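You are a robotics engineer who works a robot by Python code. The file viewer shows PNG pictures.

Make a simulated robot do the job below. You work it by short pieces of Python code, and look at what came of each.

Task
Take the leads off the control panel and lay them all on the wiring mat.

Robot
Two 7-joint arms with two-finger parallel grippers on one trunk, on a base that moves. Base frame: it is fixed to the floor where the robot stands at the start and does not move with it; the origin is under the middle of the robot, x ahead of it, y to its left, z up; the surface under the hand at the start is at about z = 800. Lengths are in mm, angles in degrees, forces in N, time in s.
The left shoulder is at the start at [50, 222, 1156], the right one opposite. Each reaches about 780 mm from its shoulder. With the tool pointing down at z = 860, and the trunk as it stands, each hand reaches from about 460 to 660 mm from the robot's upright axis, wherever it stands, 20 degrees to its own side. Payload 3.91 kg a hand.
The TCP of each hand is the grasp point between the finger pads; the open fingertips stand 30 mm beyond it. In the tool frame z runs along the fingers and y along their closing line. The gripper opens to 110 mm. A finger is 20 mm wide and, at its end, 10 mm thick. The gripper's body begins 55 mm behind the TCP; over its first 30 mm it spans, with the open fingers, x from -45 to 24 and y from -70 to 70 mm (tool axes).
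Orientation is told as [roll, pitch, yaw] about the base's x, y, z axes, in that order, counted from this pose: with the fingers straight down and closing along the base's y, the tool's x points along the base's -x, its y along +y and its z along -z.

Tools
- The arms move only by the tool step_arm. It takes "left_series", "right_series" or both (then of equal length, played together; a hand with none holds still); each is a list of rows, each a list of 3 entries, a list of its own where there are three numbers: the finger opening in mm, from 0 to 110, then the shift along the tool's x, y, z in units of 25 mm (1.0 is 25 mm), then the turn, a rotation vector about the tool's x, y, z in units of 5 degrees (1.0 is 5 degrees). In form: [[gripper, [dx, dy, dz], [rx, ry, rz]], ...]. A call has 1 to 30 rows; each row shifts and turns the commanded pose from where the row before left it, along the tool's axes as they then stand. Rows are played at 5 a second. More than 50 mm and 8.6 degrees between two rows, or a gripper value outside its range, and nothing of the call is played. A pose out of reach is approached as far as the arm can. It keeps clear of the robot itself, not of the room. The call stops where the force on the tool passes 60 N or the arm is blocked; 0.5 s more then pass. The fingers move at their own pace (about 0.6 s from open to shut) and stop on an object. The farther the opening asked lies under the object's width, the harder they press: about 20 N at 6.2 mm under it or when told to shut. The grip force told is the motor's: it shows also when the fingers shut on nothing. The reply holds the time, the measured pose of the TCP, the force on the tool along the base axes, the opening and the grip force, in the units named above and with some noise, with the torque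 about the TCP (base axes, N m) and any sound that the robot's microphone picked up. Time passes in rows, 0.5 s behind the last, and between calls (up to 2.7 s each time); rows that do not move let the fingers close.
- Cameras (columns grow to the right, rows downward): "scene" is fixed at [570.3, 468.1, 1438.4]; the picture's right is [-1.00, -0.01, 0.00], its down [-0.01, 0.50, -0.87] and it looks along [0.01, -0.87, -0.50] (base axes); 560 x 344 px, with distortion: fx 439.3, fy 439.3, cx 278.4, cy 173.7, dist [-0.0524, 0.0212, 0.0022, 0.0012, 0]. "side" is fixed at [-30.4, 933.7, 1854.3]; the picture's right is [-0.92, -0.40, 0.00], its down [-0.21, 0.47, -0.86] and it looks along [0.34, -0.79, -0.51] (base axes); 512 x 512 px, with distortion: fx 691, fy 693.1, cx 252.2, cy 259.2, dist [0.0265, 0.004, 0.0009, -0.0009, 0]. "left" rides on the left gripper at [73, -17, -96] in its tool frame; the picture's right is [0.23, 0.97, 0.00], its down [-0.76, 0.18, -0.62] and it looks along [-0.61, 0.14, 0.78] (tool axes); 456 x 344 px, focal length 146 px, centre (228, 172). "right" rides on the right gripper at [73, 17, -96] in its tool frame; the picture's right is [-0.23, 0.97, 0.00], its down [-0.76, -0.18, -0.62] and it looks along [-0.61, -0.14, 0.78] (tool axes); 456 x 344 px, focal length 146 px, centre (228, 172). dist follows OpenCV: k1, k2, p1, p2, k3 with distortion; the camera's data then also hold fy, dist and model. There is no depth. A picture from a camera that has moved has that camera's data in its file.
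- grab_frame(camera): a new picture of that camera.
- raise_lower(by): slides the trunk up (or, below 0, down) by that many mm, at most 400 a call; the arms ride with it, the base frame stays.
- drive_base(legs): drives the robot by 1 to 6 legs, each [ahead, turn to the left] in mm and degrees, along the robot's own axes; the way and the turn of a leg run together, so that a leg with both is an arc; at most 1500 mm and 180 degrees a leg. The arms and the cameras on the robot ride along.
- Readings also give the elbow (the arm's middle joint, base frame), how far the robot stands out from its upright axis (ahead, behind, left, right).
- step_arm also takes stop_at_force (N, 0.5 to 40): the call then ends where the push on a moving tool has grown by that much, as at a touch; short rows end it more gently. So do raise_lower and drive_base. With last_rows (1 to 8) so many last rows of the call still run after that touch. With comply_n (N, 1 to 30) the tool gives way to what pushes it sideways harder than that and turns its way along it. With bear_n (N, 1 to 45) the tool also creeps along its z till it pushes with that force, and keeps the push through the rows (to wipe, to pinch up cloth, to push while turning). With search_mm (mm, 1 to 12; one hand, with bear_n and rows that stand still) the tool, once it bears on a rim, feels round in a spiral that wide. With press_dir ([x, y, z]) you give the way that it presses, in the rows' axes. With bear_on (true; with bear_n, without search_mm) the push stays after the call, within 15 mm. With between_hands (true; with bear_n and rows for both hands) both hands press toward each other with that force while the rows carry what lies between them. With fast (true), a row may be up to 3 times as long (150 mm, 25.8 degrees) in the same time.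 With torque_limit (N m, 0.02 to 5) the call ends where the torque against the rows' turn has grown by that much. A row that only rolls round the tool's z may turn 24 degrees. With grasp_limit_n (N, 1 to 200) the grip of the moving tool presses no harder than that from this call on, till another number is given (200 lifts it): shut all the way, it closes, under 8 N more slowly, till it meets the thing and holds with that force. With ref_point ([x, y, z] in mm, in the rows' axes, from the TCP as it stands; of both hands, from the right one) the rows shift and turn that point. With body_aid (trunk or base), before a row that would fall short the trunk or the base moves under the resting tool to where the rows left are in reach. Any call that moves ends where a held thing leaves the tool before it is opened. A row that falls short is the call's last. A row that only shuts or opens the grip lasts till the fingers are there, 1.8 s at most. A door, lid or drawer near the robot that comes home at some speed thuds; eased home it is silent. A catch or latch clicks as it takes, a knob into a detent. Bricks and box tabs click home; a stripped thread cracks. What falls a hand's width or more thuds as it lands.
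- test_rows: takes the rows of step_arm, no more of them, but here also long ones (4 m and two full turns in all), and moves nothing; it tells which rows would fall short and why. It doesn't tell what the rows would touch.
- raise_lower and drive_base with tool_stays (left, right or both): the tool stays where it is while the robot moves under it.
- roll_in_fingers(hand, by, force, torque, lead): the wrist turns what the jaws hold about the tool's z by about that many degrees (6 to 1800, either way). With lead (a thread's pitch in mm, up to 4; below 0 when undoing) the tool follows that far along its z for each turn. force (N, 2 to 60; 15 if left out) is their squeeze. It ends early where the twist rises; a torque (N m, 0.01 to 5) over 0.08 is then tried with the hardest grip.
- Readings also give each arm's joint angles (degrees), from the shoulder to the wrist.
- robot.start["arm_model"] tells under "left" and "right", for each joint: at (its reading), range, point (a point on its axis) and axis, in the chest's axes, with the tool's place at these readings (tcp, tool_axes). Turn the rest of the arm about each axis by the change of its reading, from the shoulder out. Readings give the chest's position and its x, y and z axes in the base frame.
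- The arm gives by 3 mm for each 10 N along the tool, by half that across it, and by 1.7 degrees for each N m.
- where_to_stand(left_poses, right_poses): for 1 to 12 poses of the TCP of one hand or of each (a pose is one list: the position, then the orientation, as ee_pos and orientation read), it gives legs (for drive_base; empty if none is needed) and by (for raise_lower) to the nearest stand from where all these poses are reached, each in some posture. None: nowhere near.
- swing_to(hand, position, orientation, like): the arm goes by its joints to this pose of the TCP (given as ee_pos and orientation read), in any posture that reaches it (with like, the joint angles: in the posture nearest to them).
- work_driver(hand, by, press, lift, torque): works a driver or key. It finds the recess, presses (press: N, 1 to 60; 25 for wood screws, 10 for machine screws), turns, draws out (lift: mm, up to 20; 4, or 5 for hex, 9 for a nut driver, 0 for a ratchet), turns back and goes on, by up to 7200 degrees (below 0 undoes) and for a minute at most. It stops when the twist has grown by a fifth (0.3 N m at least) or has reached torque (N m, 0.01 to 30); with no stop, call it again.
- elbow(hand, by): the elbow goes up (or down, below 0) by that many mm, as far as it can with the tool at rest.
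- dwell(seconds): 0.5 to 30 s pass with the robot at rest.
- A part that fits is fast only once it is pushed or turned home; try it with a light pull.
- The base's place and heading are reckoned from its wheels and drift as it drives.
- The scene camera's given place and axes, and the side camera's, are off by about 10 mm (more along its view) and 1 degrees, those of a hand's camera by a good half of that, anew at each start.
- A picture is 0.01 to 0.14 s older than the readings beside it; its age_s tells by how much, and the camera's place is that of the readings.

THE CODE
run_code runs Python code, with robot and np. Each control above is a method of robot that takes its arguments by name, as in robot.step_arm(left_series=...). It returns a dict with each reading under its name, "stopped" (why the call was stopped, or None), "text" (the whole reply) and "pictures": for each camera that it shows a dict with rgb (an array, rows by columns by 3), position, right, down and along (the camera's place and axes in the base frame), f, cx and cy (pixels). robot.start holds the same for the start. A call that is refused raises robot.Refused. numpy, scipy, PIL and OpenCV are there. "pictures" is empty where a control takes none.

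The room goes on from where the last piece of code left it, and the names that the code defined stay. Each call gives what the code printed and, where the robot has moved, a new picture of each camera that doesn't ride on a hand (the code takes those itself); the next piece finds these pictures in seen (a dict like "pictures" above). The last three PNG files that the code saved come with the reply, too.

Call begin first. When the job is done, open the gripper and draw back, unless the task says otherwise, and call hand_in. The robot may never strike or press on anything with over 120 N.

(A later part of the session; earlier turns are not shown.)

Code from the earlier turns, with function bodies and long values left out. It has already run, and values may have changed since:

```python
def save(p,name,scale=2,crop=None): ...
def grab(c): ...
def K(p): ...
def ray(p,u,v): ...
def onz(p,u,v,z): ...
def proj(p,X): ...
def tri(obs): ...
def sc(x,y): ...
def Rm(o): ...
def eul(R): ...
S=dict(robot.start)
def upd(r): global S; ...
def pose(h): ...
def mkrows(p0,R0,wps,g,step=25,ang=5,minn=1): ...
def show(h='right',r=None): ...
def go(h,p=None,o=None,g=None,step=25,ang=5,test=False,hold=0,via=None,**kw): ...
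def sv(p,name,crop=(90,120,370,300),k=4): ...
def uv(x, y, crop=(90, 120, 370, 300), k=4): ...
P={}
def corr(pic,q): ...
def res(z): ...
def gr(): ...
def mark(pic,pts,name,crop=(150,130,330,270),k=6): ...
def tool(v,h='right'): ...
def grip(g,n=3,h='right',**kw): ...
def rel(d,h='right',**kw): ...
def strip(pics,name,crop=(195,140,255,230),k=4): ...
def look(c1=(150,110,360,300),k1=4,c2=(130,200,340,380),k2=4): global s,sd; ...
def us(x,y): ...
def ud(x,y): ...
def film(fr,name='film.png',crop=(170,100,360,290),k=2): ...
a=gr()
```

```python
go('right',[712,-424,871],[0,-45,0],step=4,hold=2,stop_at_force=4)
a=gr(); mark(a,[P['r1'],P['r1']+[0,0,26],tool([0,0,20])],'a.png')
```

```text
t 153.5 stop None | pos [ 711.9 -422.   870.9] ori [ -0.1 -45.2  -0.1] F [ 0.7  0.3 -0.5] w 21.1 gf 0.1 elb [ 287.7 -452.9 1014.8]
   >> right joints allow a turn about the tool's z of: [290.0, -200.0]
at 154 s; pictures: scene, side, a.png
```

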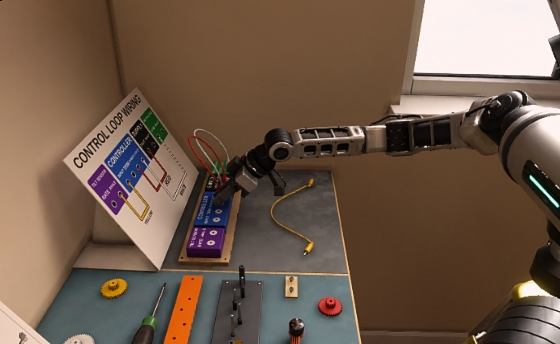

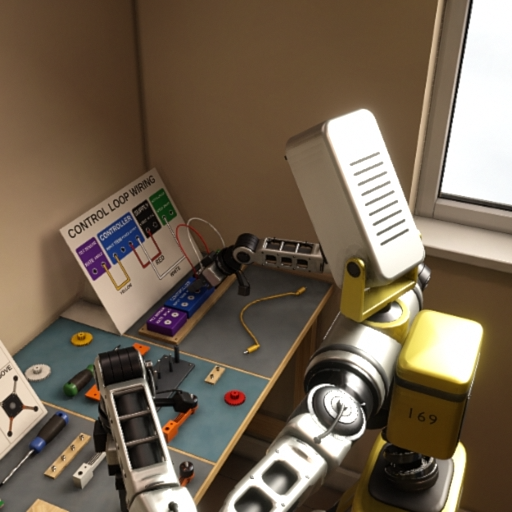

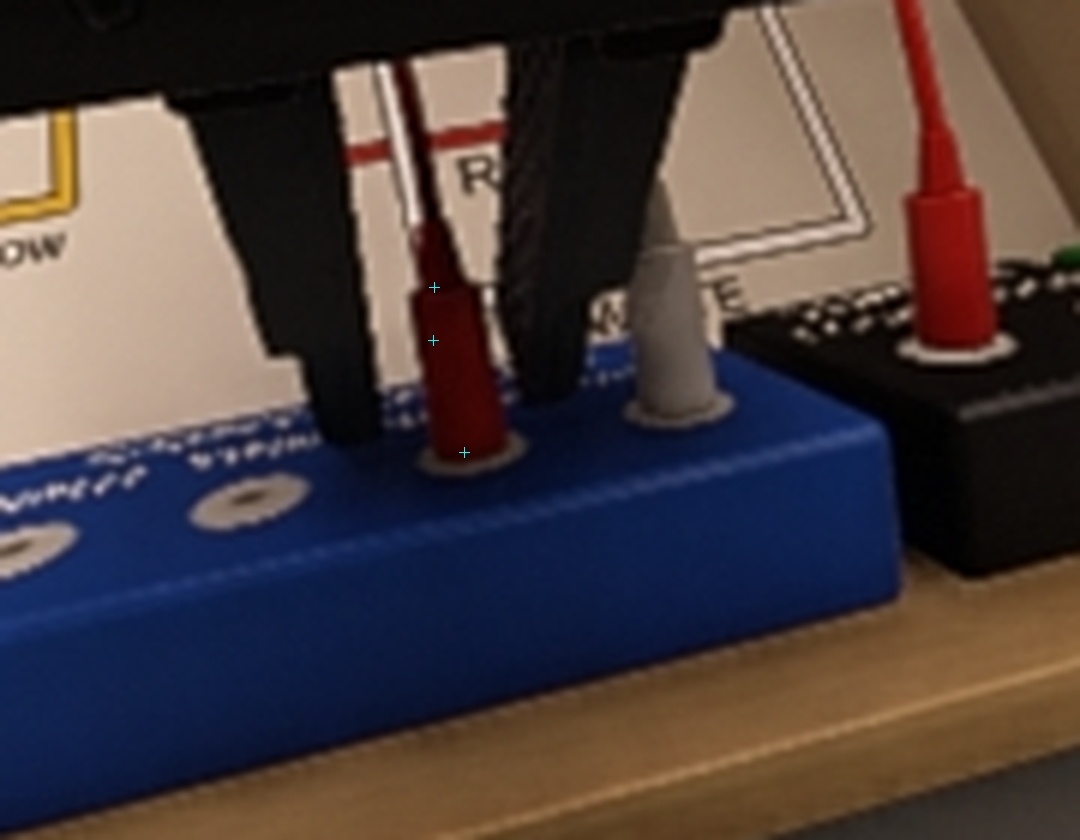

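```python
def pull():
    grip(0,5)
    ps=[gr()]
    for i in range(4):
        rel([0,0,3],step=1.5,stop_at_force=25,hold=2); ps.append(gr())
    strip(ps,'a.png')
rel([1.5,-2,0],step=2,hold=2,stop_at_force=5)
pull()
```

```text
t 154.5 stop None | pos [ 713.7 -424.6  872.7] ori [ -0.1 -45.2  -0.1] F [ 0.   0.3 -0.3] w 21.1 gf 0.1 elb [ 290.3 -457.4 1013.4]
   >> right joints allow a turn about the tool's z of: [280.0, -200.0]
t 155.9 stop None | pos [ 714.  -425.1  871.6] ori [  0.1 -45.2   0. ] F [0.5 2.1 0.9] w 10.2 gf 20.2 elb [ 290.3 -457.4 1013.4]
   >> right joints allow a turn about the tool's z of: [280.0, -200.0]
t 156.9 stop None | pos [ 714.1 -425.1  871.6] ori [  0.2 -44.9  -0.1] F [-0.4  2.5 -2.2] w 10.1 gf 20.2 elb [ 290.3 -457.4 1013.4]
   >> right joints allow a turn about the tool's z of: [280.0, -200.0]
t 157.9 stop None | pos [ 714.2 -425.1  871.6] ori [  0.2 -44.8  -0.1] F [ 2.4  3.2 -7.4] w 10.1 gf 20.2 elb [ 288.8 -453.  1015.6]
   >> right joints allow a turn about the tool's z of: [280.0, -200.0]
t 158.9 stop None | pos [ 714.3 -424.   873.6] ori [  0.1 -44.6  -0.1] F [ 3.4  1.  -8.7] w 10.3 gf 20.0 elb [ 290.1 -455.  1017.1]
   >> right joints allow a turn about the tool's z of: [280.0, -200.0]
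t 159.9 stop None | pos [ 714.  -424.3  883.6] ori [ -0.2 -45.2  -0.1] F [-0.1 -0.2 -0.7] w 10.3 gf 20.3 elb [ 291.2 -459.  1021.6]
   >> right joints allow a turn about the tool's z of: [280.0, -200.0]
   >> heard: pop
at 160 s; pictures: scene, side, a.png
```

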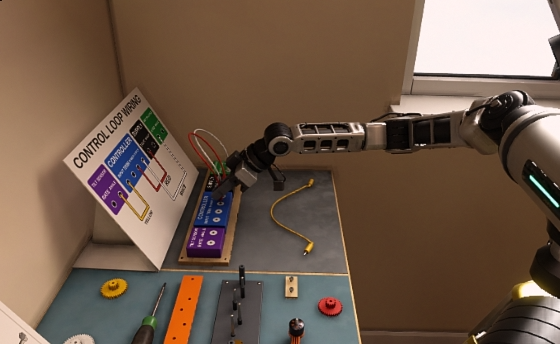

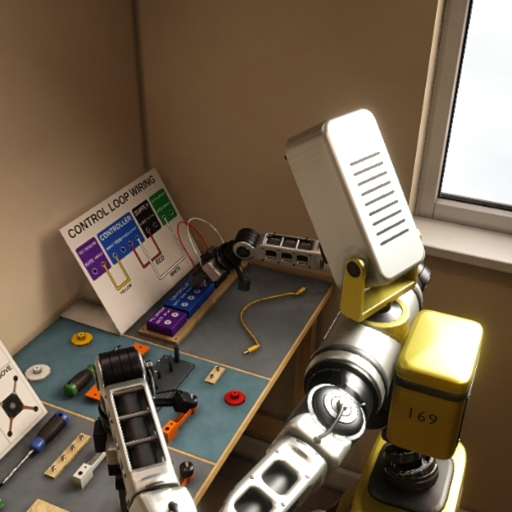

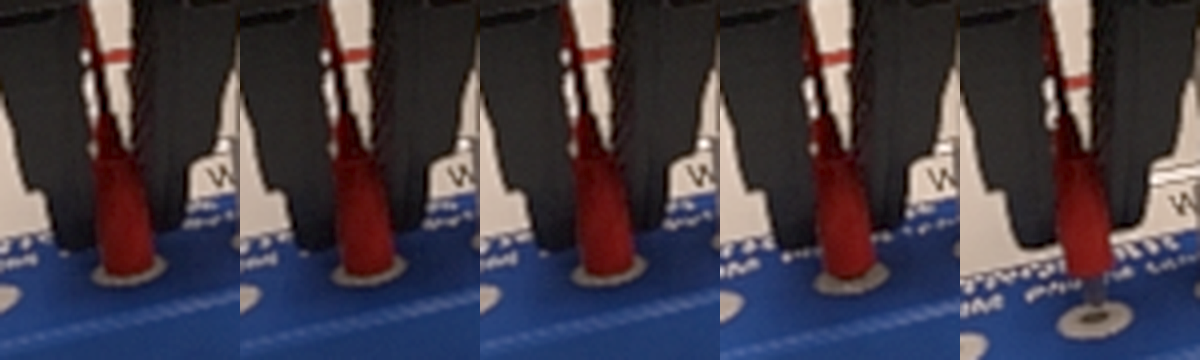

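```python
rel([0,0,24],step=5,stop_at_force=10)
go('right',[660,-385,905],[0,-40,0],step=10,stop_at_force=6)
go('right',[640,-350,862],[0,-15,0],step=10)
rel([0,0,-19],step=2,stop_at_force=2.5)
look()
```

```text
t 161.5 stop None | pos [ 714.2 -424.7  907.3] ori [ -0.1 -45.2  -0.1] F [ 1.  -0.5 -0.2] w 10.2 gf 19.9 elb [ 293.7 -462.4 1027. ]
   >> right joints allow a turn about the tool's z of: [280.0, -200.0]
t 164.7 stop None | pos [ 659.1 -385.2  904.6] ori [  0.  -40.   -0.1] F [-0.6  0.8 -1.2] w 10.2 gf 19.6 elb [ 262.4 -478.8 1035.6]
   >> right joints allow a turn about the tool's z of: [230.0, -210.0]
t 166.3 stop None | pos [ 639.9 -350.1  862.9] ori [ -0.1 -14.6   0.4] F [-0.1  0.  -0.2] w 10.2 gf 20.4 elb [ 319.1 -443.5 1020.3]
   >> right joints allow a turn about the tool's z of: [220.0, -200.0]
t 168.6 stop None | pos [ 639.2 -350.3  845.2] ori [  0.  -14.8   0.4] F [-0.2 -0.9 -0.2] w 10.2 gf 19.8 elb [ 318.2 -440.5 1015.7]
   >> right joints allow a turn about the tool's z of: [220.0, -200.0]
at 169 s; pictures: scene, side, look.png
```

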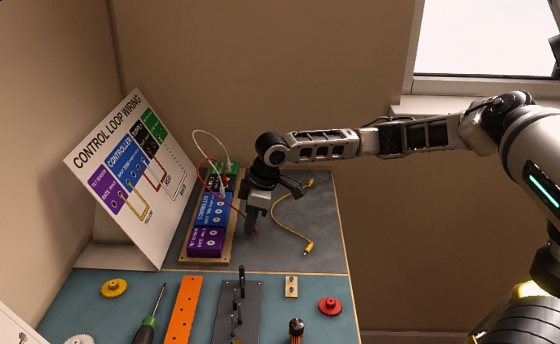

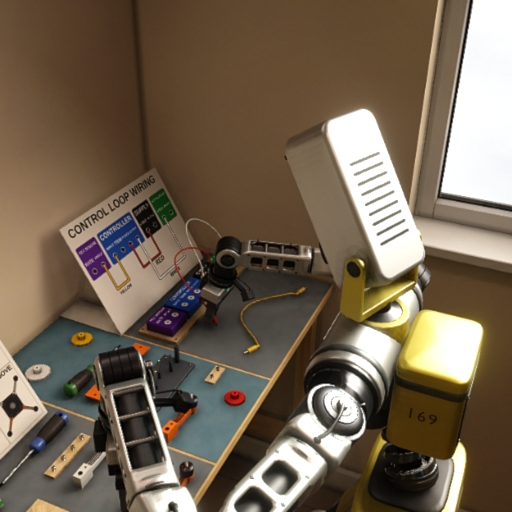

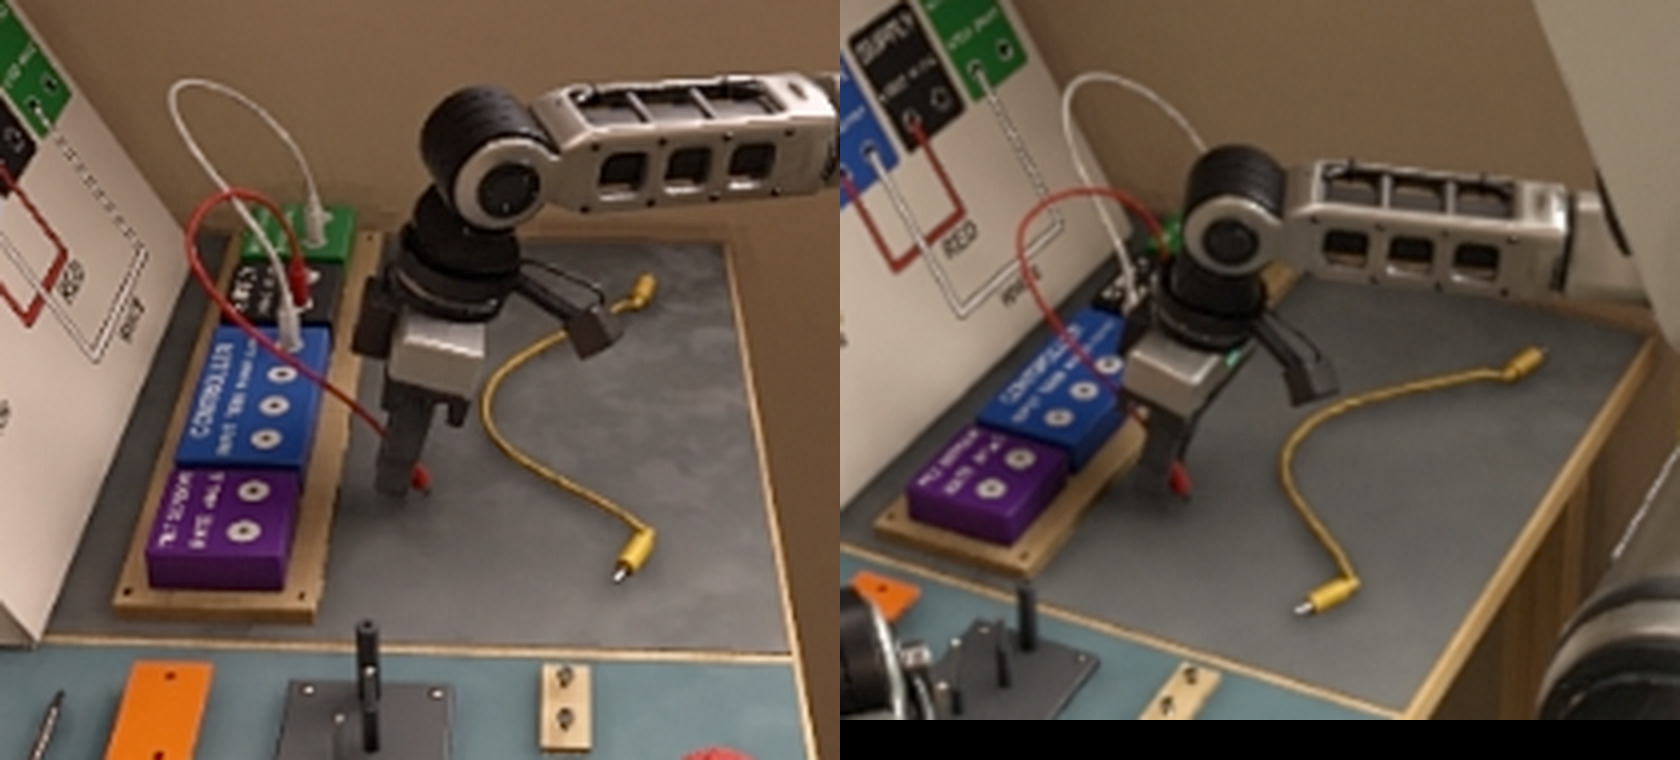

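```python
grip(36,4)
go('right',[610,-352,905],[0,-25,0],step=12)
look()
go('right',[650,-508,910],[0,-45,0],g=24,step=15)
go('right',[690,-508,876],[0,-45,0],step=10,hold=2)
a=gr(); mark(a,[P['r2'],P['r2']+[0,0,26],tool([0,0,20])],'a.png')
```

```text
t 169.8 stop None | pos [ 639.1 -350.2  845.1] ori [  0.  -14.8   0.4] F [ 0.1 -0.8  0.5] w 36.1 gf 0.1 elb [ 318.2 -440.5 1015.7]
   >> right joints allow a turn about the tool's z of: [220.0, -200.0]
t 171.6 stop None | pos [ 609.4 -351.4  905.3] ori [ -0.2 -24.7   0.1] F [ 1.1  0.1 -0.1] w 36.1 gf 0.1 elb [ 274.9 -476.5 1040.4]
   >> right joints allow a turn about the tool's z of: [220.0, -210.0]
t 174.2 stop None | pos [ 651.5 -510.9  908.4] ori [  0.2 -45.2  -0.1] F [ 0.2 -0.2 -0.9] w 24.1 gf 0.0 elb [ 227.9 -500.2 1067.5]
   >> right joints allow a turn about the tool's z of: [290.0, -180.0]
t 175.9 stop None | pos [ 690.1 -505.9  875.7] ori [  0.2 -45.2  -0.1] F [-0.4  0.3 -0.8] w 24.1 gf 0.1 elb [ 268.  -473.5 1035. ]
   >> right joints allow a turn about the tool's z of: [280.0, -170.0]
at 176 s; pictures: scene, side, look.png, a.png
```

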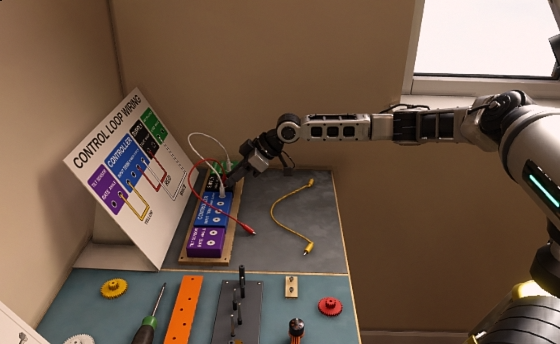

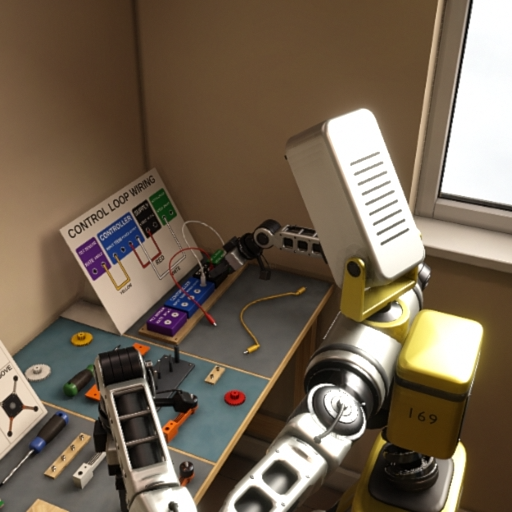

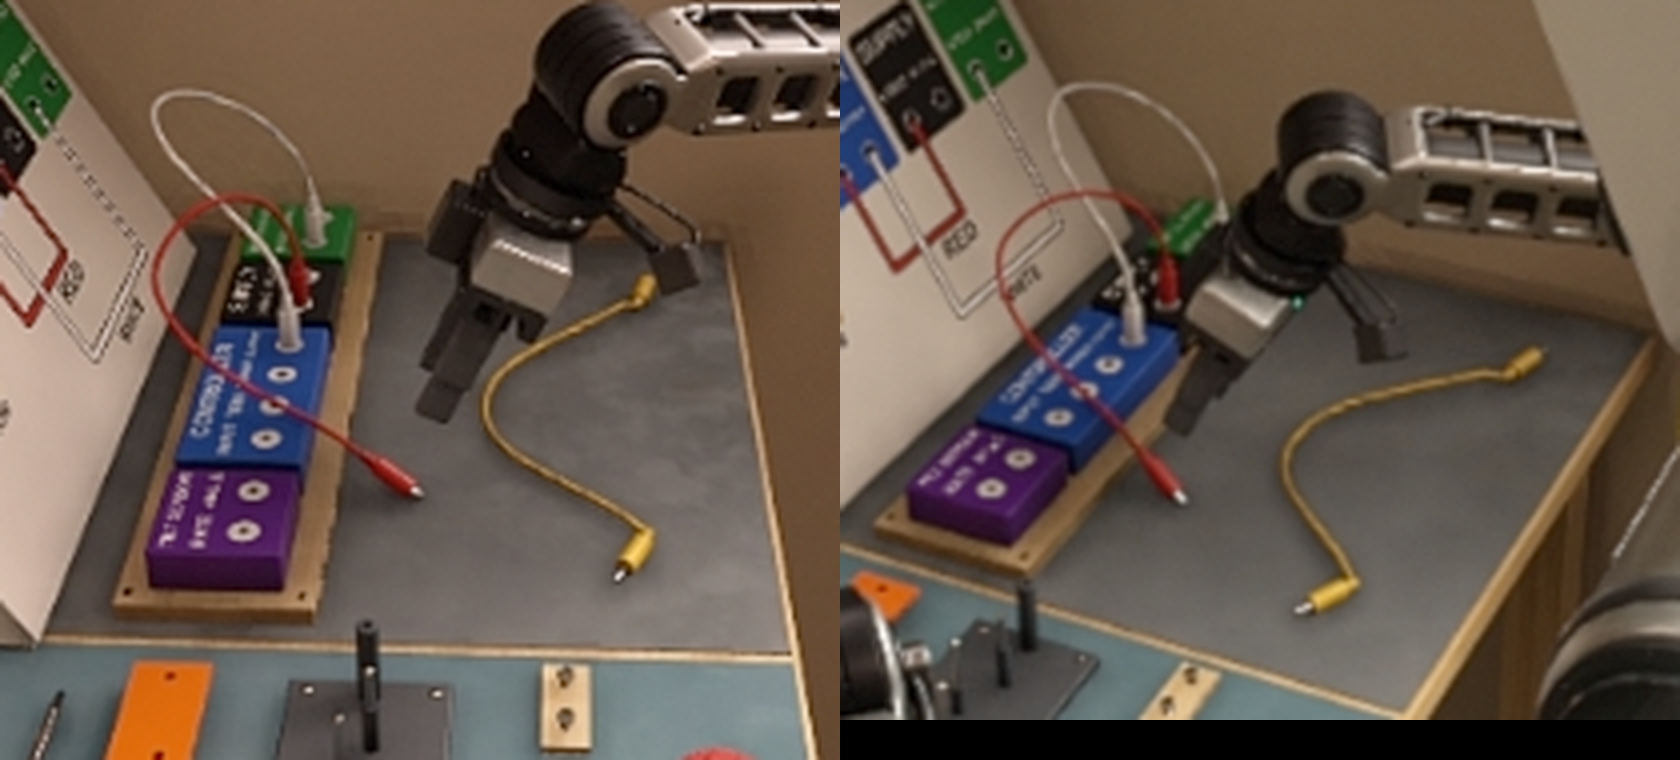

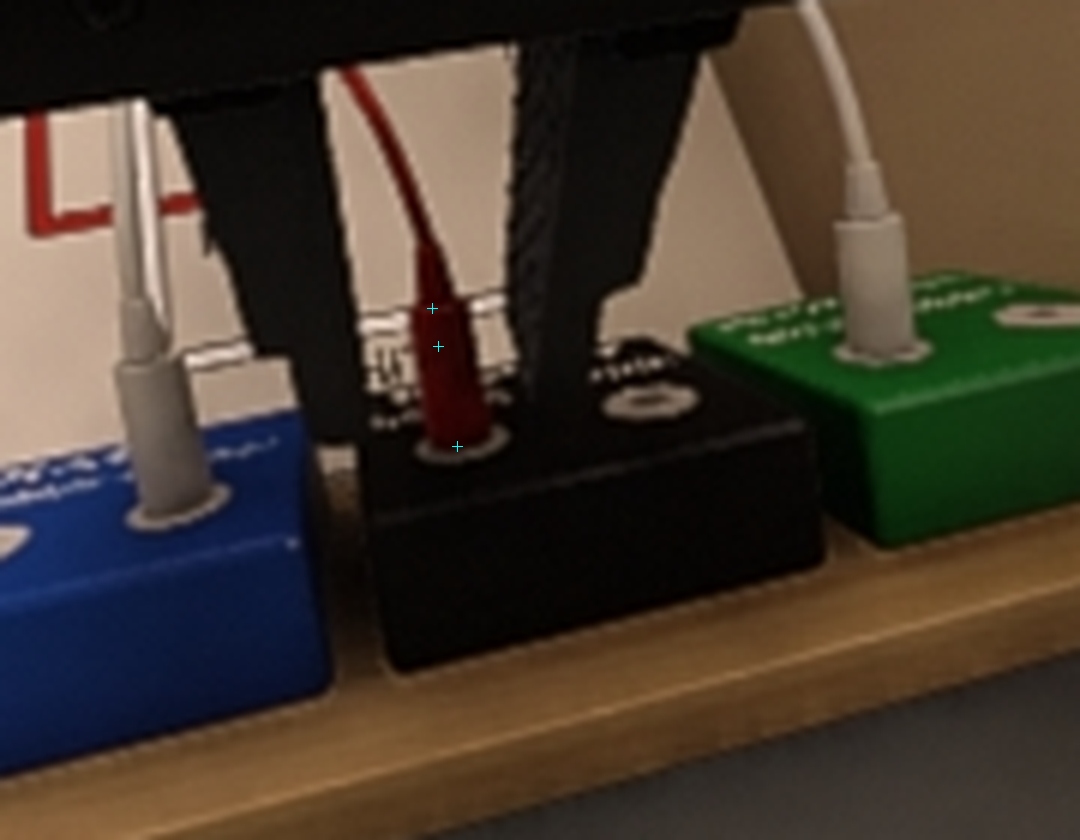

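```python
go('right',[713.5,-508,870.5],[0,-45,0],step=4,hold=2,stop_at_force=4)
a=gr(); mark(a,[P['r2'],P['r2']+[0,0,26],tool([0,0,20])],'a.png')
```

```text
t 177.9 stop None | pos [ 713.7 -509.1  870.1] ori [  0.2 -45.2  -0.1] F [-0.4  0.6  0.7] w 24.1 gf 0.2 elb [ 292.4 -458.9 1026.4]
   >> right joints allow a turn about the tool's z of: [270.0, -160.0]
at 178 s; pictures: scene, side, a.png
```

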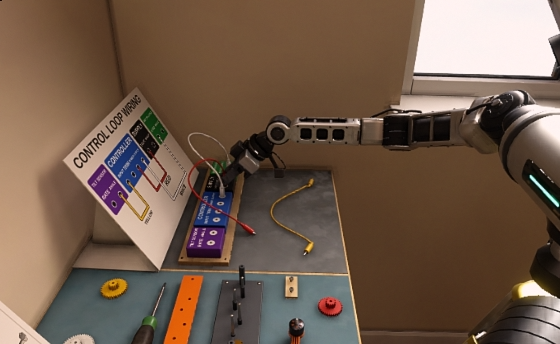

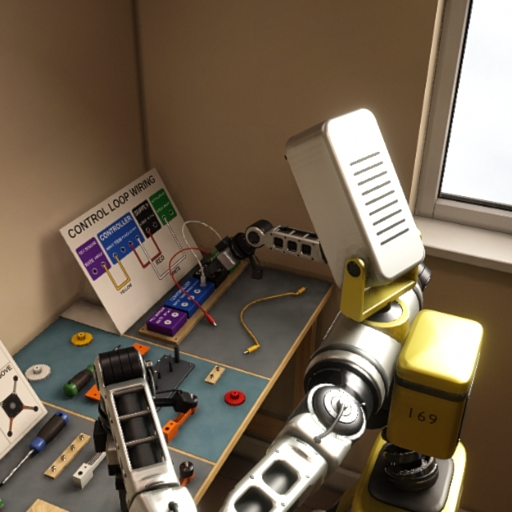

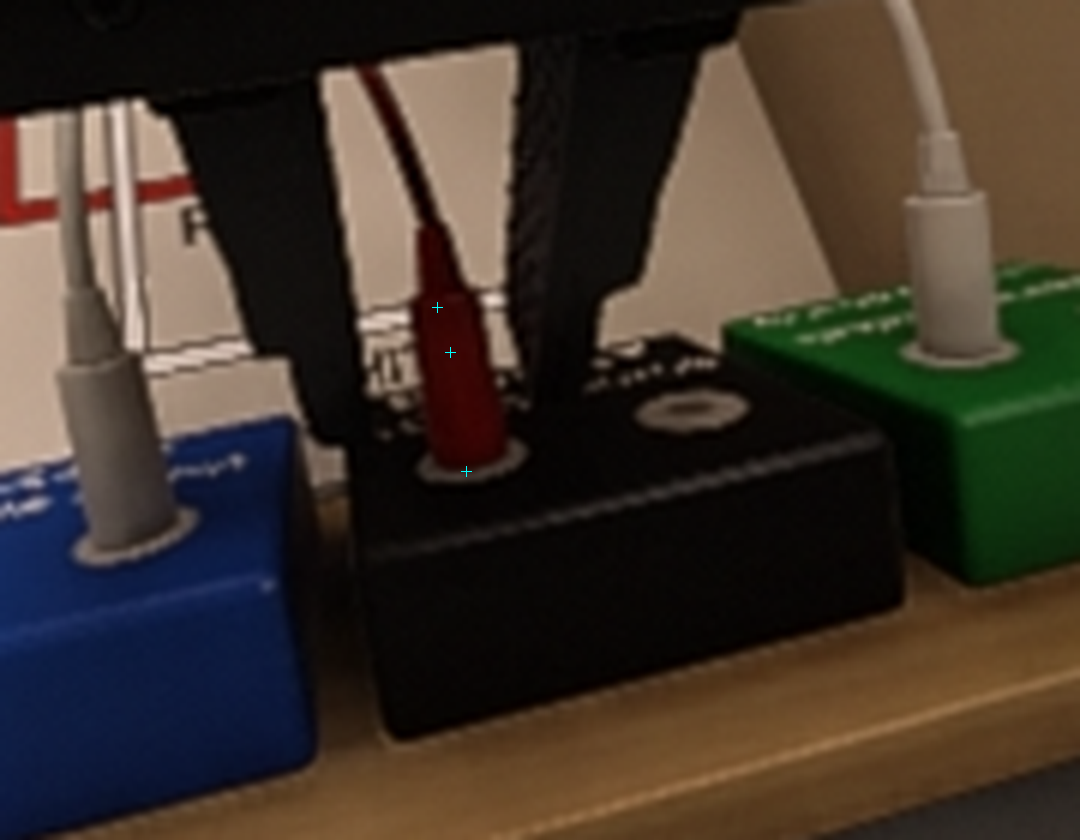

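```python
rel([0,-1,0],step=2,hold=2,stop_at_force=5)
pull()
```

```text
t 178.7 stop None | pos [ 712.9 -508.1  870.9] ori [  0.2 -45.2  -0.1] F [ 0.5 -0.5 -0.6] w 24.1 gf 0.1 elb [ 292.4 -458.9 1026.4]
   >> right joints allow a turn about the tool's z of: [270.0, -160.0]
t 180.1 stop None | pos [ 713.1 -507.8  871.1] ori [  0.1 -44.7  -0.4] F [-0.5  1.3  0.3] w 10.4 gf 20.1 elb [ 297.1 -458.9 1025.8]
   >> right joints allow a turn about the tool's z of: [270.0, -160.0]
t 181.1 stop None | pos [ 713.2 -507.6  871.2] ori [  0.2 -44.5  -0.3] F [ 0.1  0.6 -5.3] w 10.3 gf 20.0 elb [ 296.5 -459.7 1026.3]
   >> right joints allow a turn about the tool's z of: [270.0, -170.0]
t 182.1 stop None | pos [ 713.  -507.   873.5] ori [  0.2 -44.3  -0.2] F [-2.   1.3 -9.1] w 10.1 gf 20.4 elb [ 296.  -459.9 1026.1]
   >> right joints allow a turn about the tool's z of: [270.0, -170.0]
t 183.4 stop None | pos [ 713.3 -509.   880.1] ori [  0.1 -44.9  -0.2] F [ 1.2 -0.9  0.2] w 10.5 gf 19.8 elb [ 293.4 -461.5 1034. ]
   >> right joints allow a turn about the tool's z of: [270.0, -170.0]
   >> heard: pop
t 184.5 stop None | pos [ 712.3 -509.1  882.9] ori [  0.  -44.8  -0.2] F [0.1 0.2 0.1] w 10.4 gf 19.7 elb [ 290.1 -462.3 1032.1]
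   >> right joints allow a turn about the tool's z of: [270.0, -170.0]
at 185 s; pictures: scene, side, a.png
```

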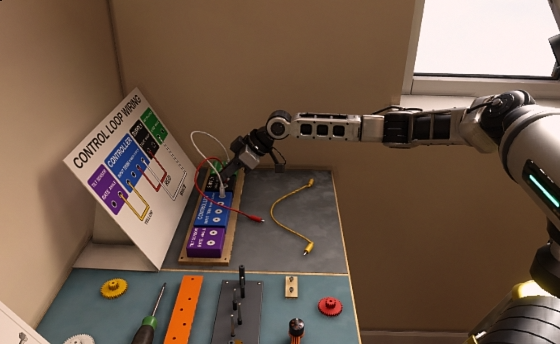

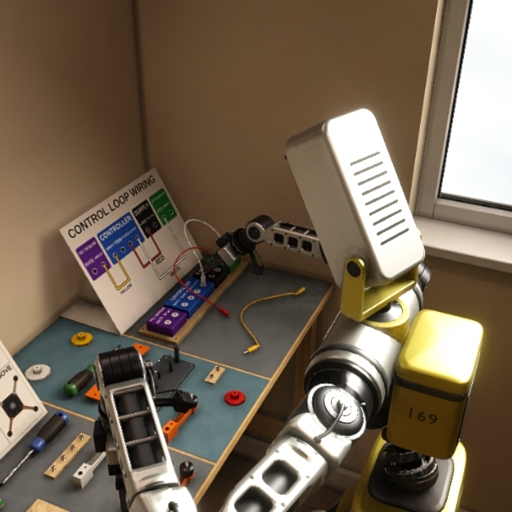

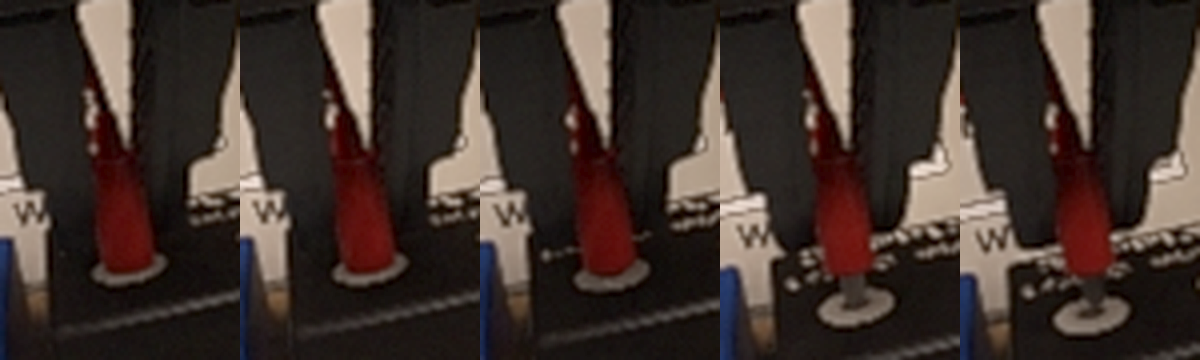

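```python
rel([0,0,24],step=5,stop_at_force=10)
go('right',[620,-480,960],[0,-40,5],step=10,stop_at_force=5)
look()
```

```text
t 186.0 stop None | pos [ 713.2 -508.7  908.2] ori [  0.  -45.   -0.2] F [ 0.3 -0.3 -0.2] w 10.4 gf 20.2 elb [ 293.5 -467.2 1036.8]
   >> right joints allow a turn about the tool's z of: [270.0, -170.0]
t 191.0 stop None | pos [ 620.8 -478.9  959.3] ori [ -0.3 -40.    5.4] F [-0.4  0.4  0.7] w 10.6 gf 19.7 elb [ 209.2 -513.3 1104. ]
   >> right joints allow a turn about the tool's z of: [280.0, -170.0]
at 191 s; pictures: scene, side, look.png
```

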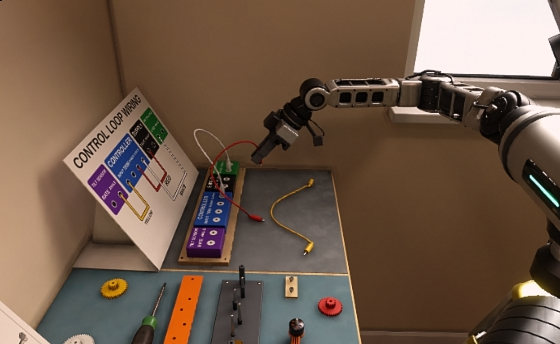

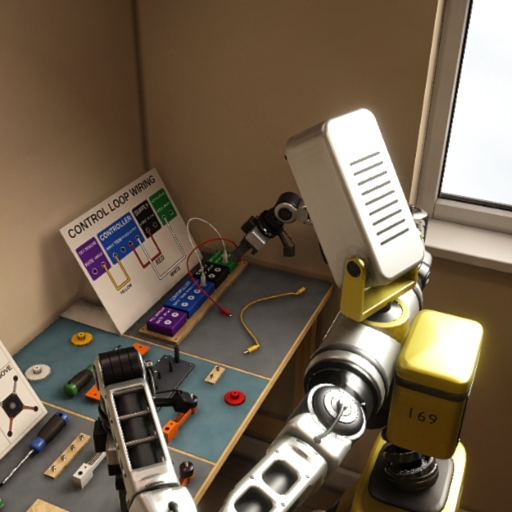

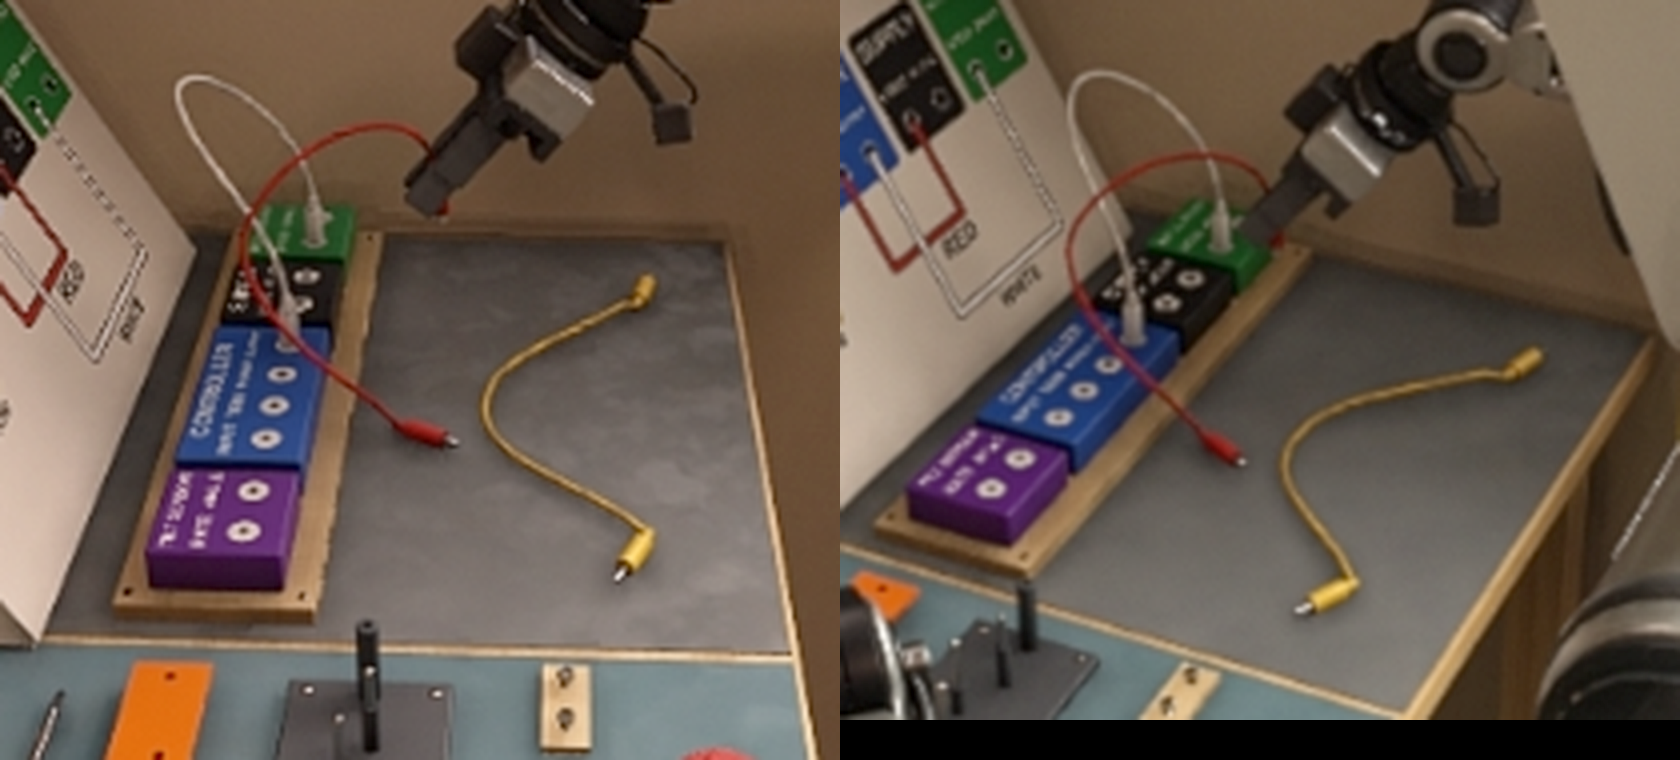

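```python
go('right',[610,-440,1060],[0,-10,40],step=10,ang=3)
go('right',[605,-440,1180],[0,12,88],step=8,ang=3,hold=5)
look((150,60,400,320),3,(130,170,380,400),3)
```

```text
t 196.2 stop None | pos [ 608.9 -441.1 1060.2] ori [ -0.1 -10.   39.8] F [-0.3  0.6  0.2] w 10.6 gf 20.0 elb [ 326.6 -470.  1117.6]
   >> right joints allow a turn about the tool's z of: [200.0, -140.0]
t 200.9 stop None | pos [ 605.8 -439.3 1181.3] ori [ 0.  11.7 87.7] F [-0.4 -0.6  0.7] w 10.6 gf 19.8 elb [ 344.7 -440.3 1253.2]
   >> right joints allow a turn about the tool's z of: [250.0, -90.0]
at 201 s; pictures: scene, side, look.png
```

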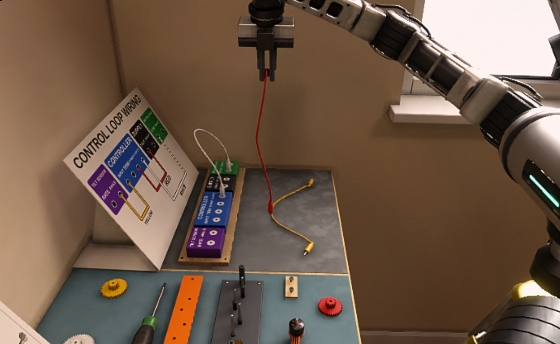

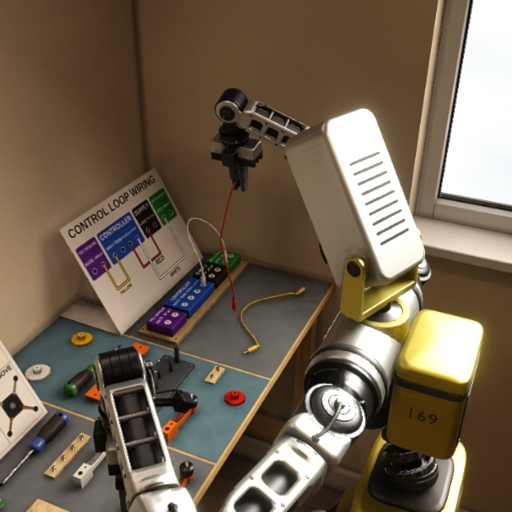

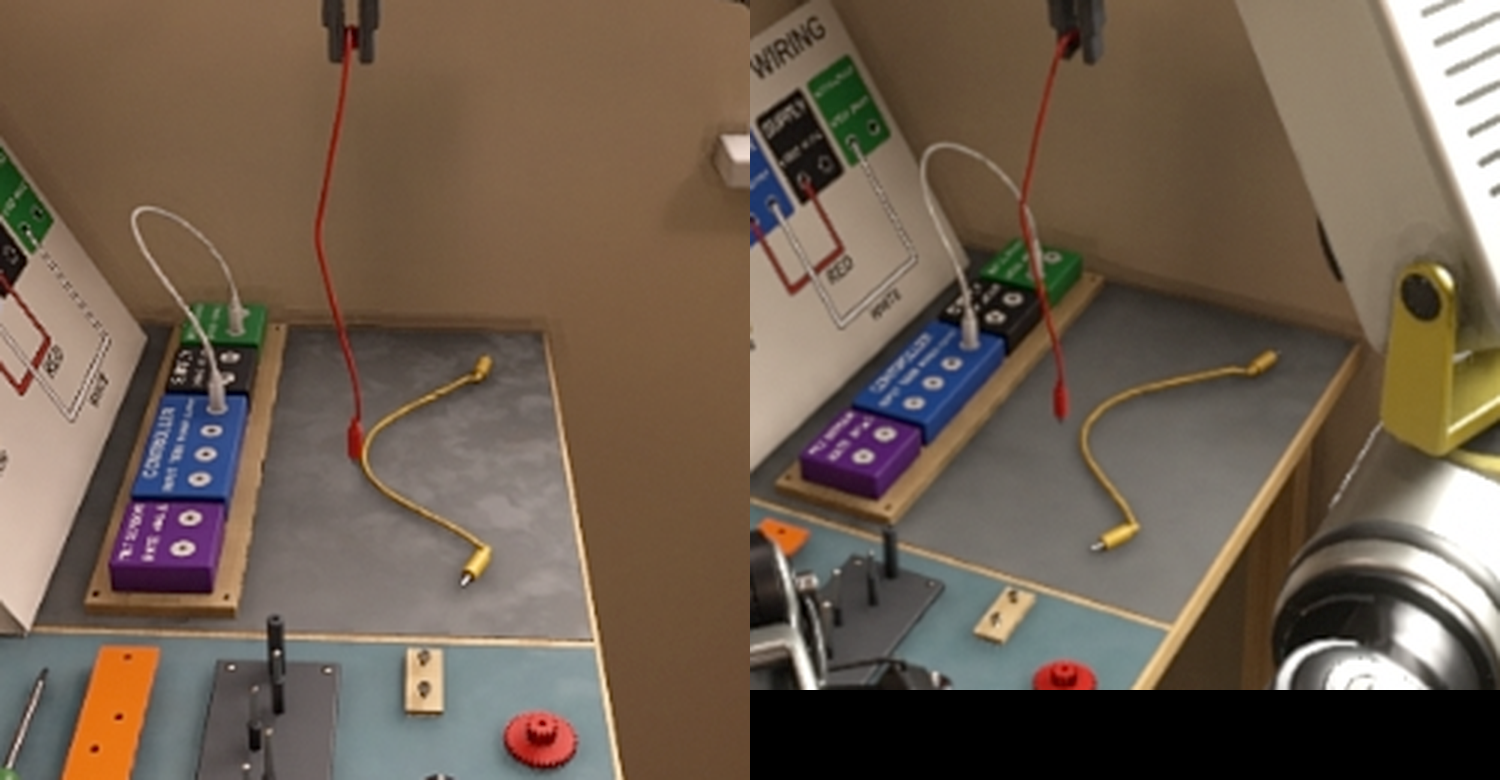

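```python
go('right',[583,-315,1182],[0,15,90],step=6,hold=10)
fr=[grab('scene')]
for p_ in ([583,-325,1155],[583,-367,1135],[578,-414,1105]):
    go('right',p_,[0,18,90],step=6,hold=2); fr.append(grab('scene'))
film(fr); look()
```

```text
t 210.4 stop None | pos [ 583.1 -316.7 1179.1] ori [ 0.2 15.  90.3] F [ 0.3 -0.7  0. ] w 10.3 gf 19.5 elb [ 342.8 -412.2 1305.2]
   >> right joints allow a turn about the tool's z of: [240.0, -110.0]
t 212.2 stop None | pos [ 581.2 -324.6 1156.6] ori [ 0.1 17.9 89.8] F [ 0.  -0.5  0.8] w 10.3 gf 20.4 elb [ 341.6 -416.8 1296.6]
   >> right joints allow a turn about the tool's z of: [230.0, -110.0]
t 214.4 stop None | pos [ 585.  -366.1 1134.2] ori [ 0.2 18.3 89.8] F [ 0.   1.3 -0.2] w 10.3 gf 20.0 elb [ 333.3 -440.1 1280. ]
   >> right joints allow a turn about the tool's z of: [230.0, -110.0]
t 217.1 stop None | pos [ 578.7 -414.5 1105.5] ori [-0.3 17.9 90.3] F [-0.6  1.4 -1. ] w 10.3 gf 20.3 elb [ 310.1 -461.2 1259. ]
   >> right joints allow a turn about the tool's z of: [240.0, -100.0]
at 218 s; pictures: scene, side, film.png, look.png
```

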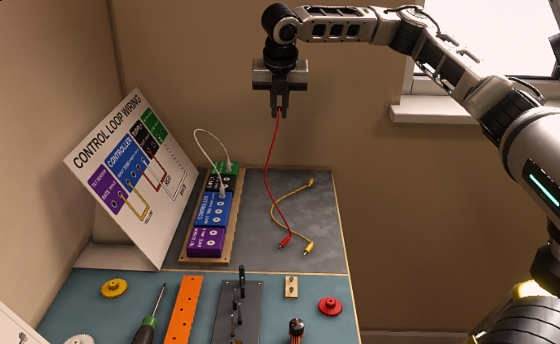

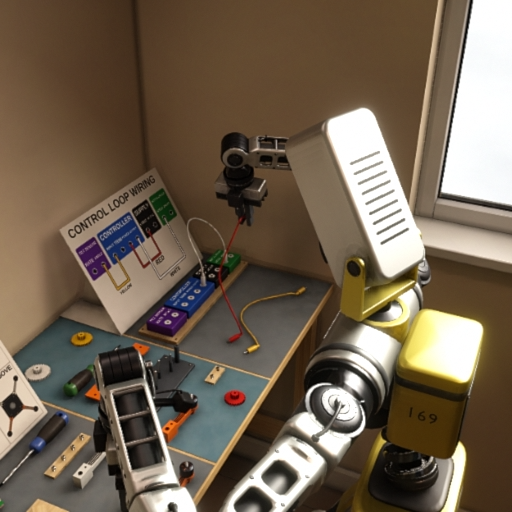

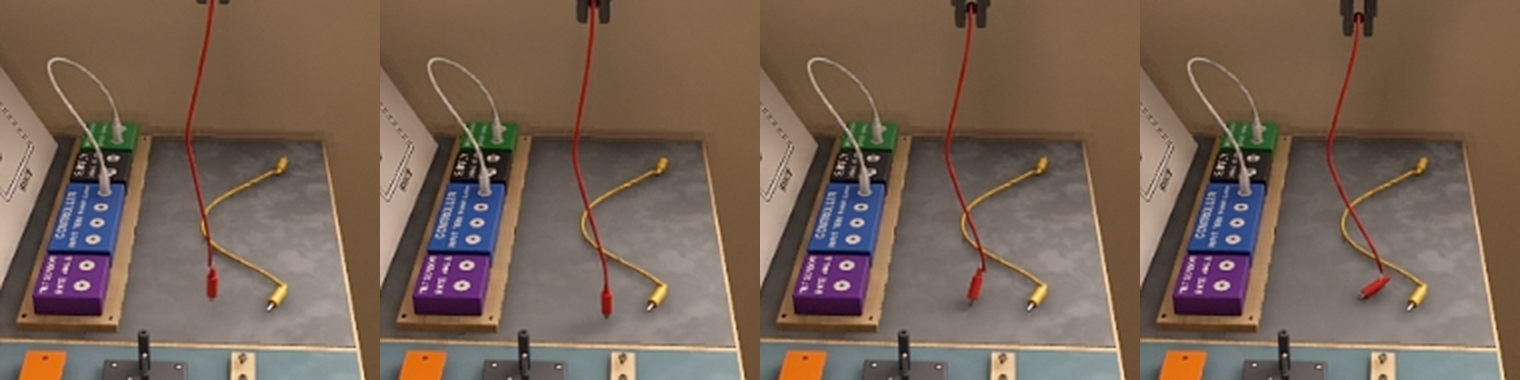

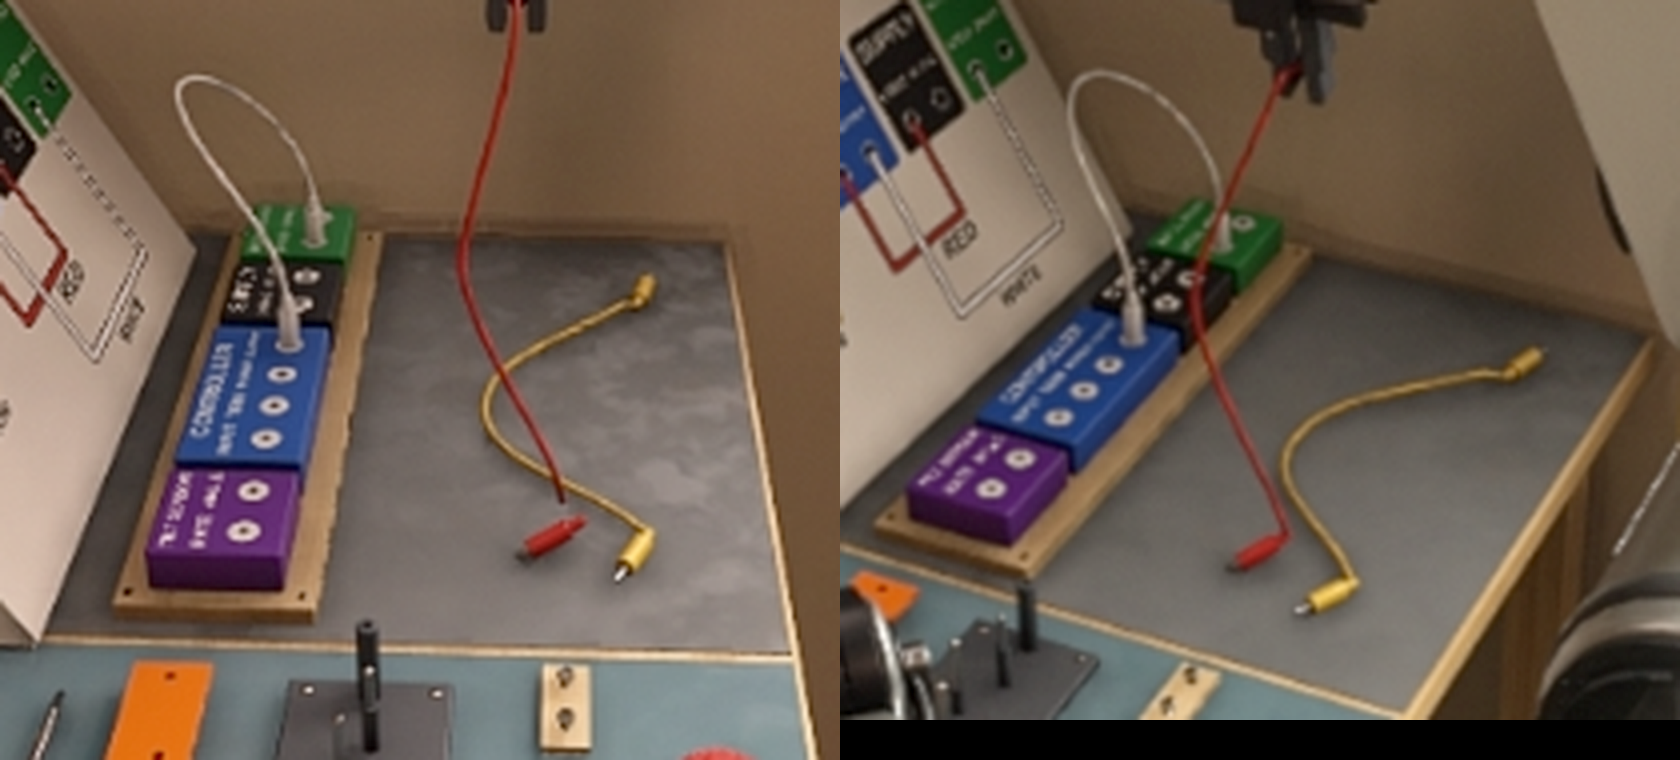

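```python
fr=[]
for p_ in ([575,-470,1065],[570,-513,1020],[566,-548,970]):
    go('right',p_,[0,22,90],step=8,hold=2); fr.append(grab('scene'))
go('right',[558,-572,915],[0,26,82],step=8,hold=2,stop_at_force=6); fr.append(grab('scene'))
film(fr); look()
```

```text
t 222.8 stop None | pos [ 575.  -470.2 1065.6] ori [ 0.  22.1 89.9] F [ 0.2 -0.4  0.1] w 10.3 gf 19.6 elb [ 296.2 -479.5 1240.9]
   >> right joints allow a turn about the tool's z of: [240.0, -100.0]
t 225.2 stop None | pos [ 570.  -512.3 1019.2] ori [ 0.  22.1 90. ] F [ 0.2  0.  -0.1] w 10.3 gf 20.1 elb [ 286.4 -487.7 1211.9]
   >> right joints allow a turn about the tool's z of: [250.0, -90.0]
t 227.4 stop None | pos [ 564.  -546.6  970. ] ori [ 0.  22.1 90. ] F [ 0.7  0.2 -0.4] w 10.3 gf 19.9 elb [ 282.8 -499.4 1192.7]
   >> right joints allow a turn about the tool's z of: [250.0, -90.0]
t 230.4 stop None | pos [ 558.9 -572.5  914.5] ori [ 0.  25.6 82.3] F [ 0.1 -0.5  0.2] w 10.3 gf 20.2 elb [ 292.9 -491.9 1172.9]
   >> right joints allow a turn about the tool's z of: [240.0, -100.0]
at 230 s; pictures: scene, side, film.png, look.png
```

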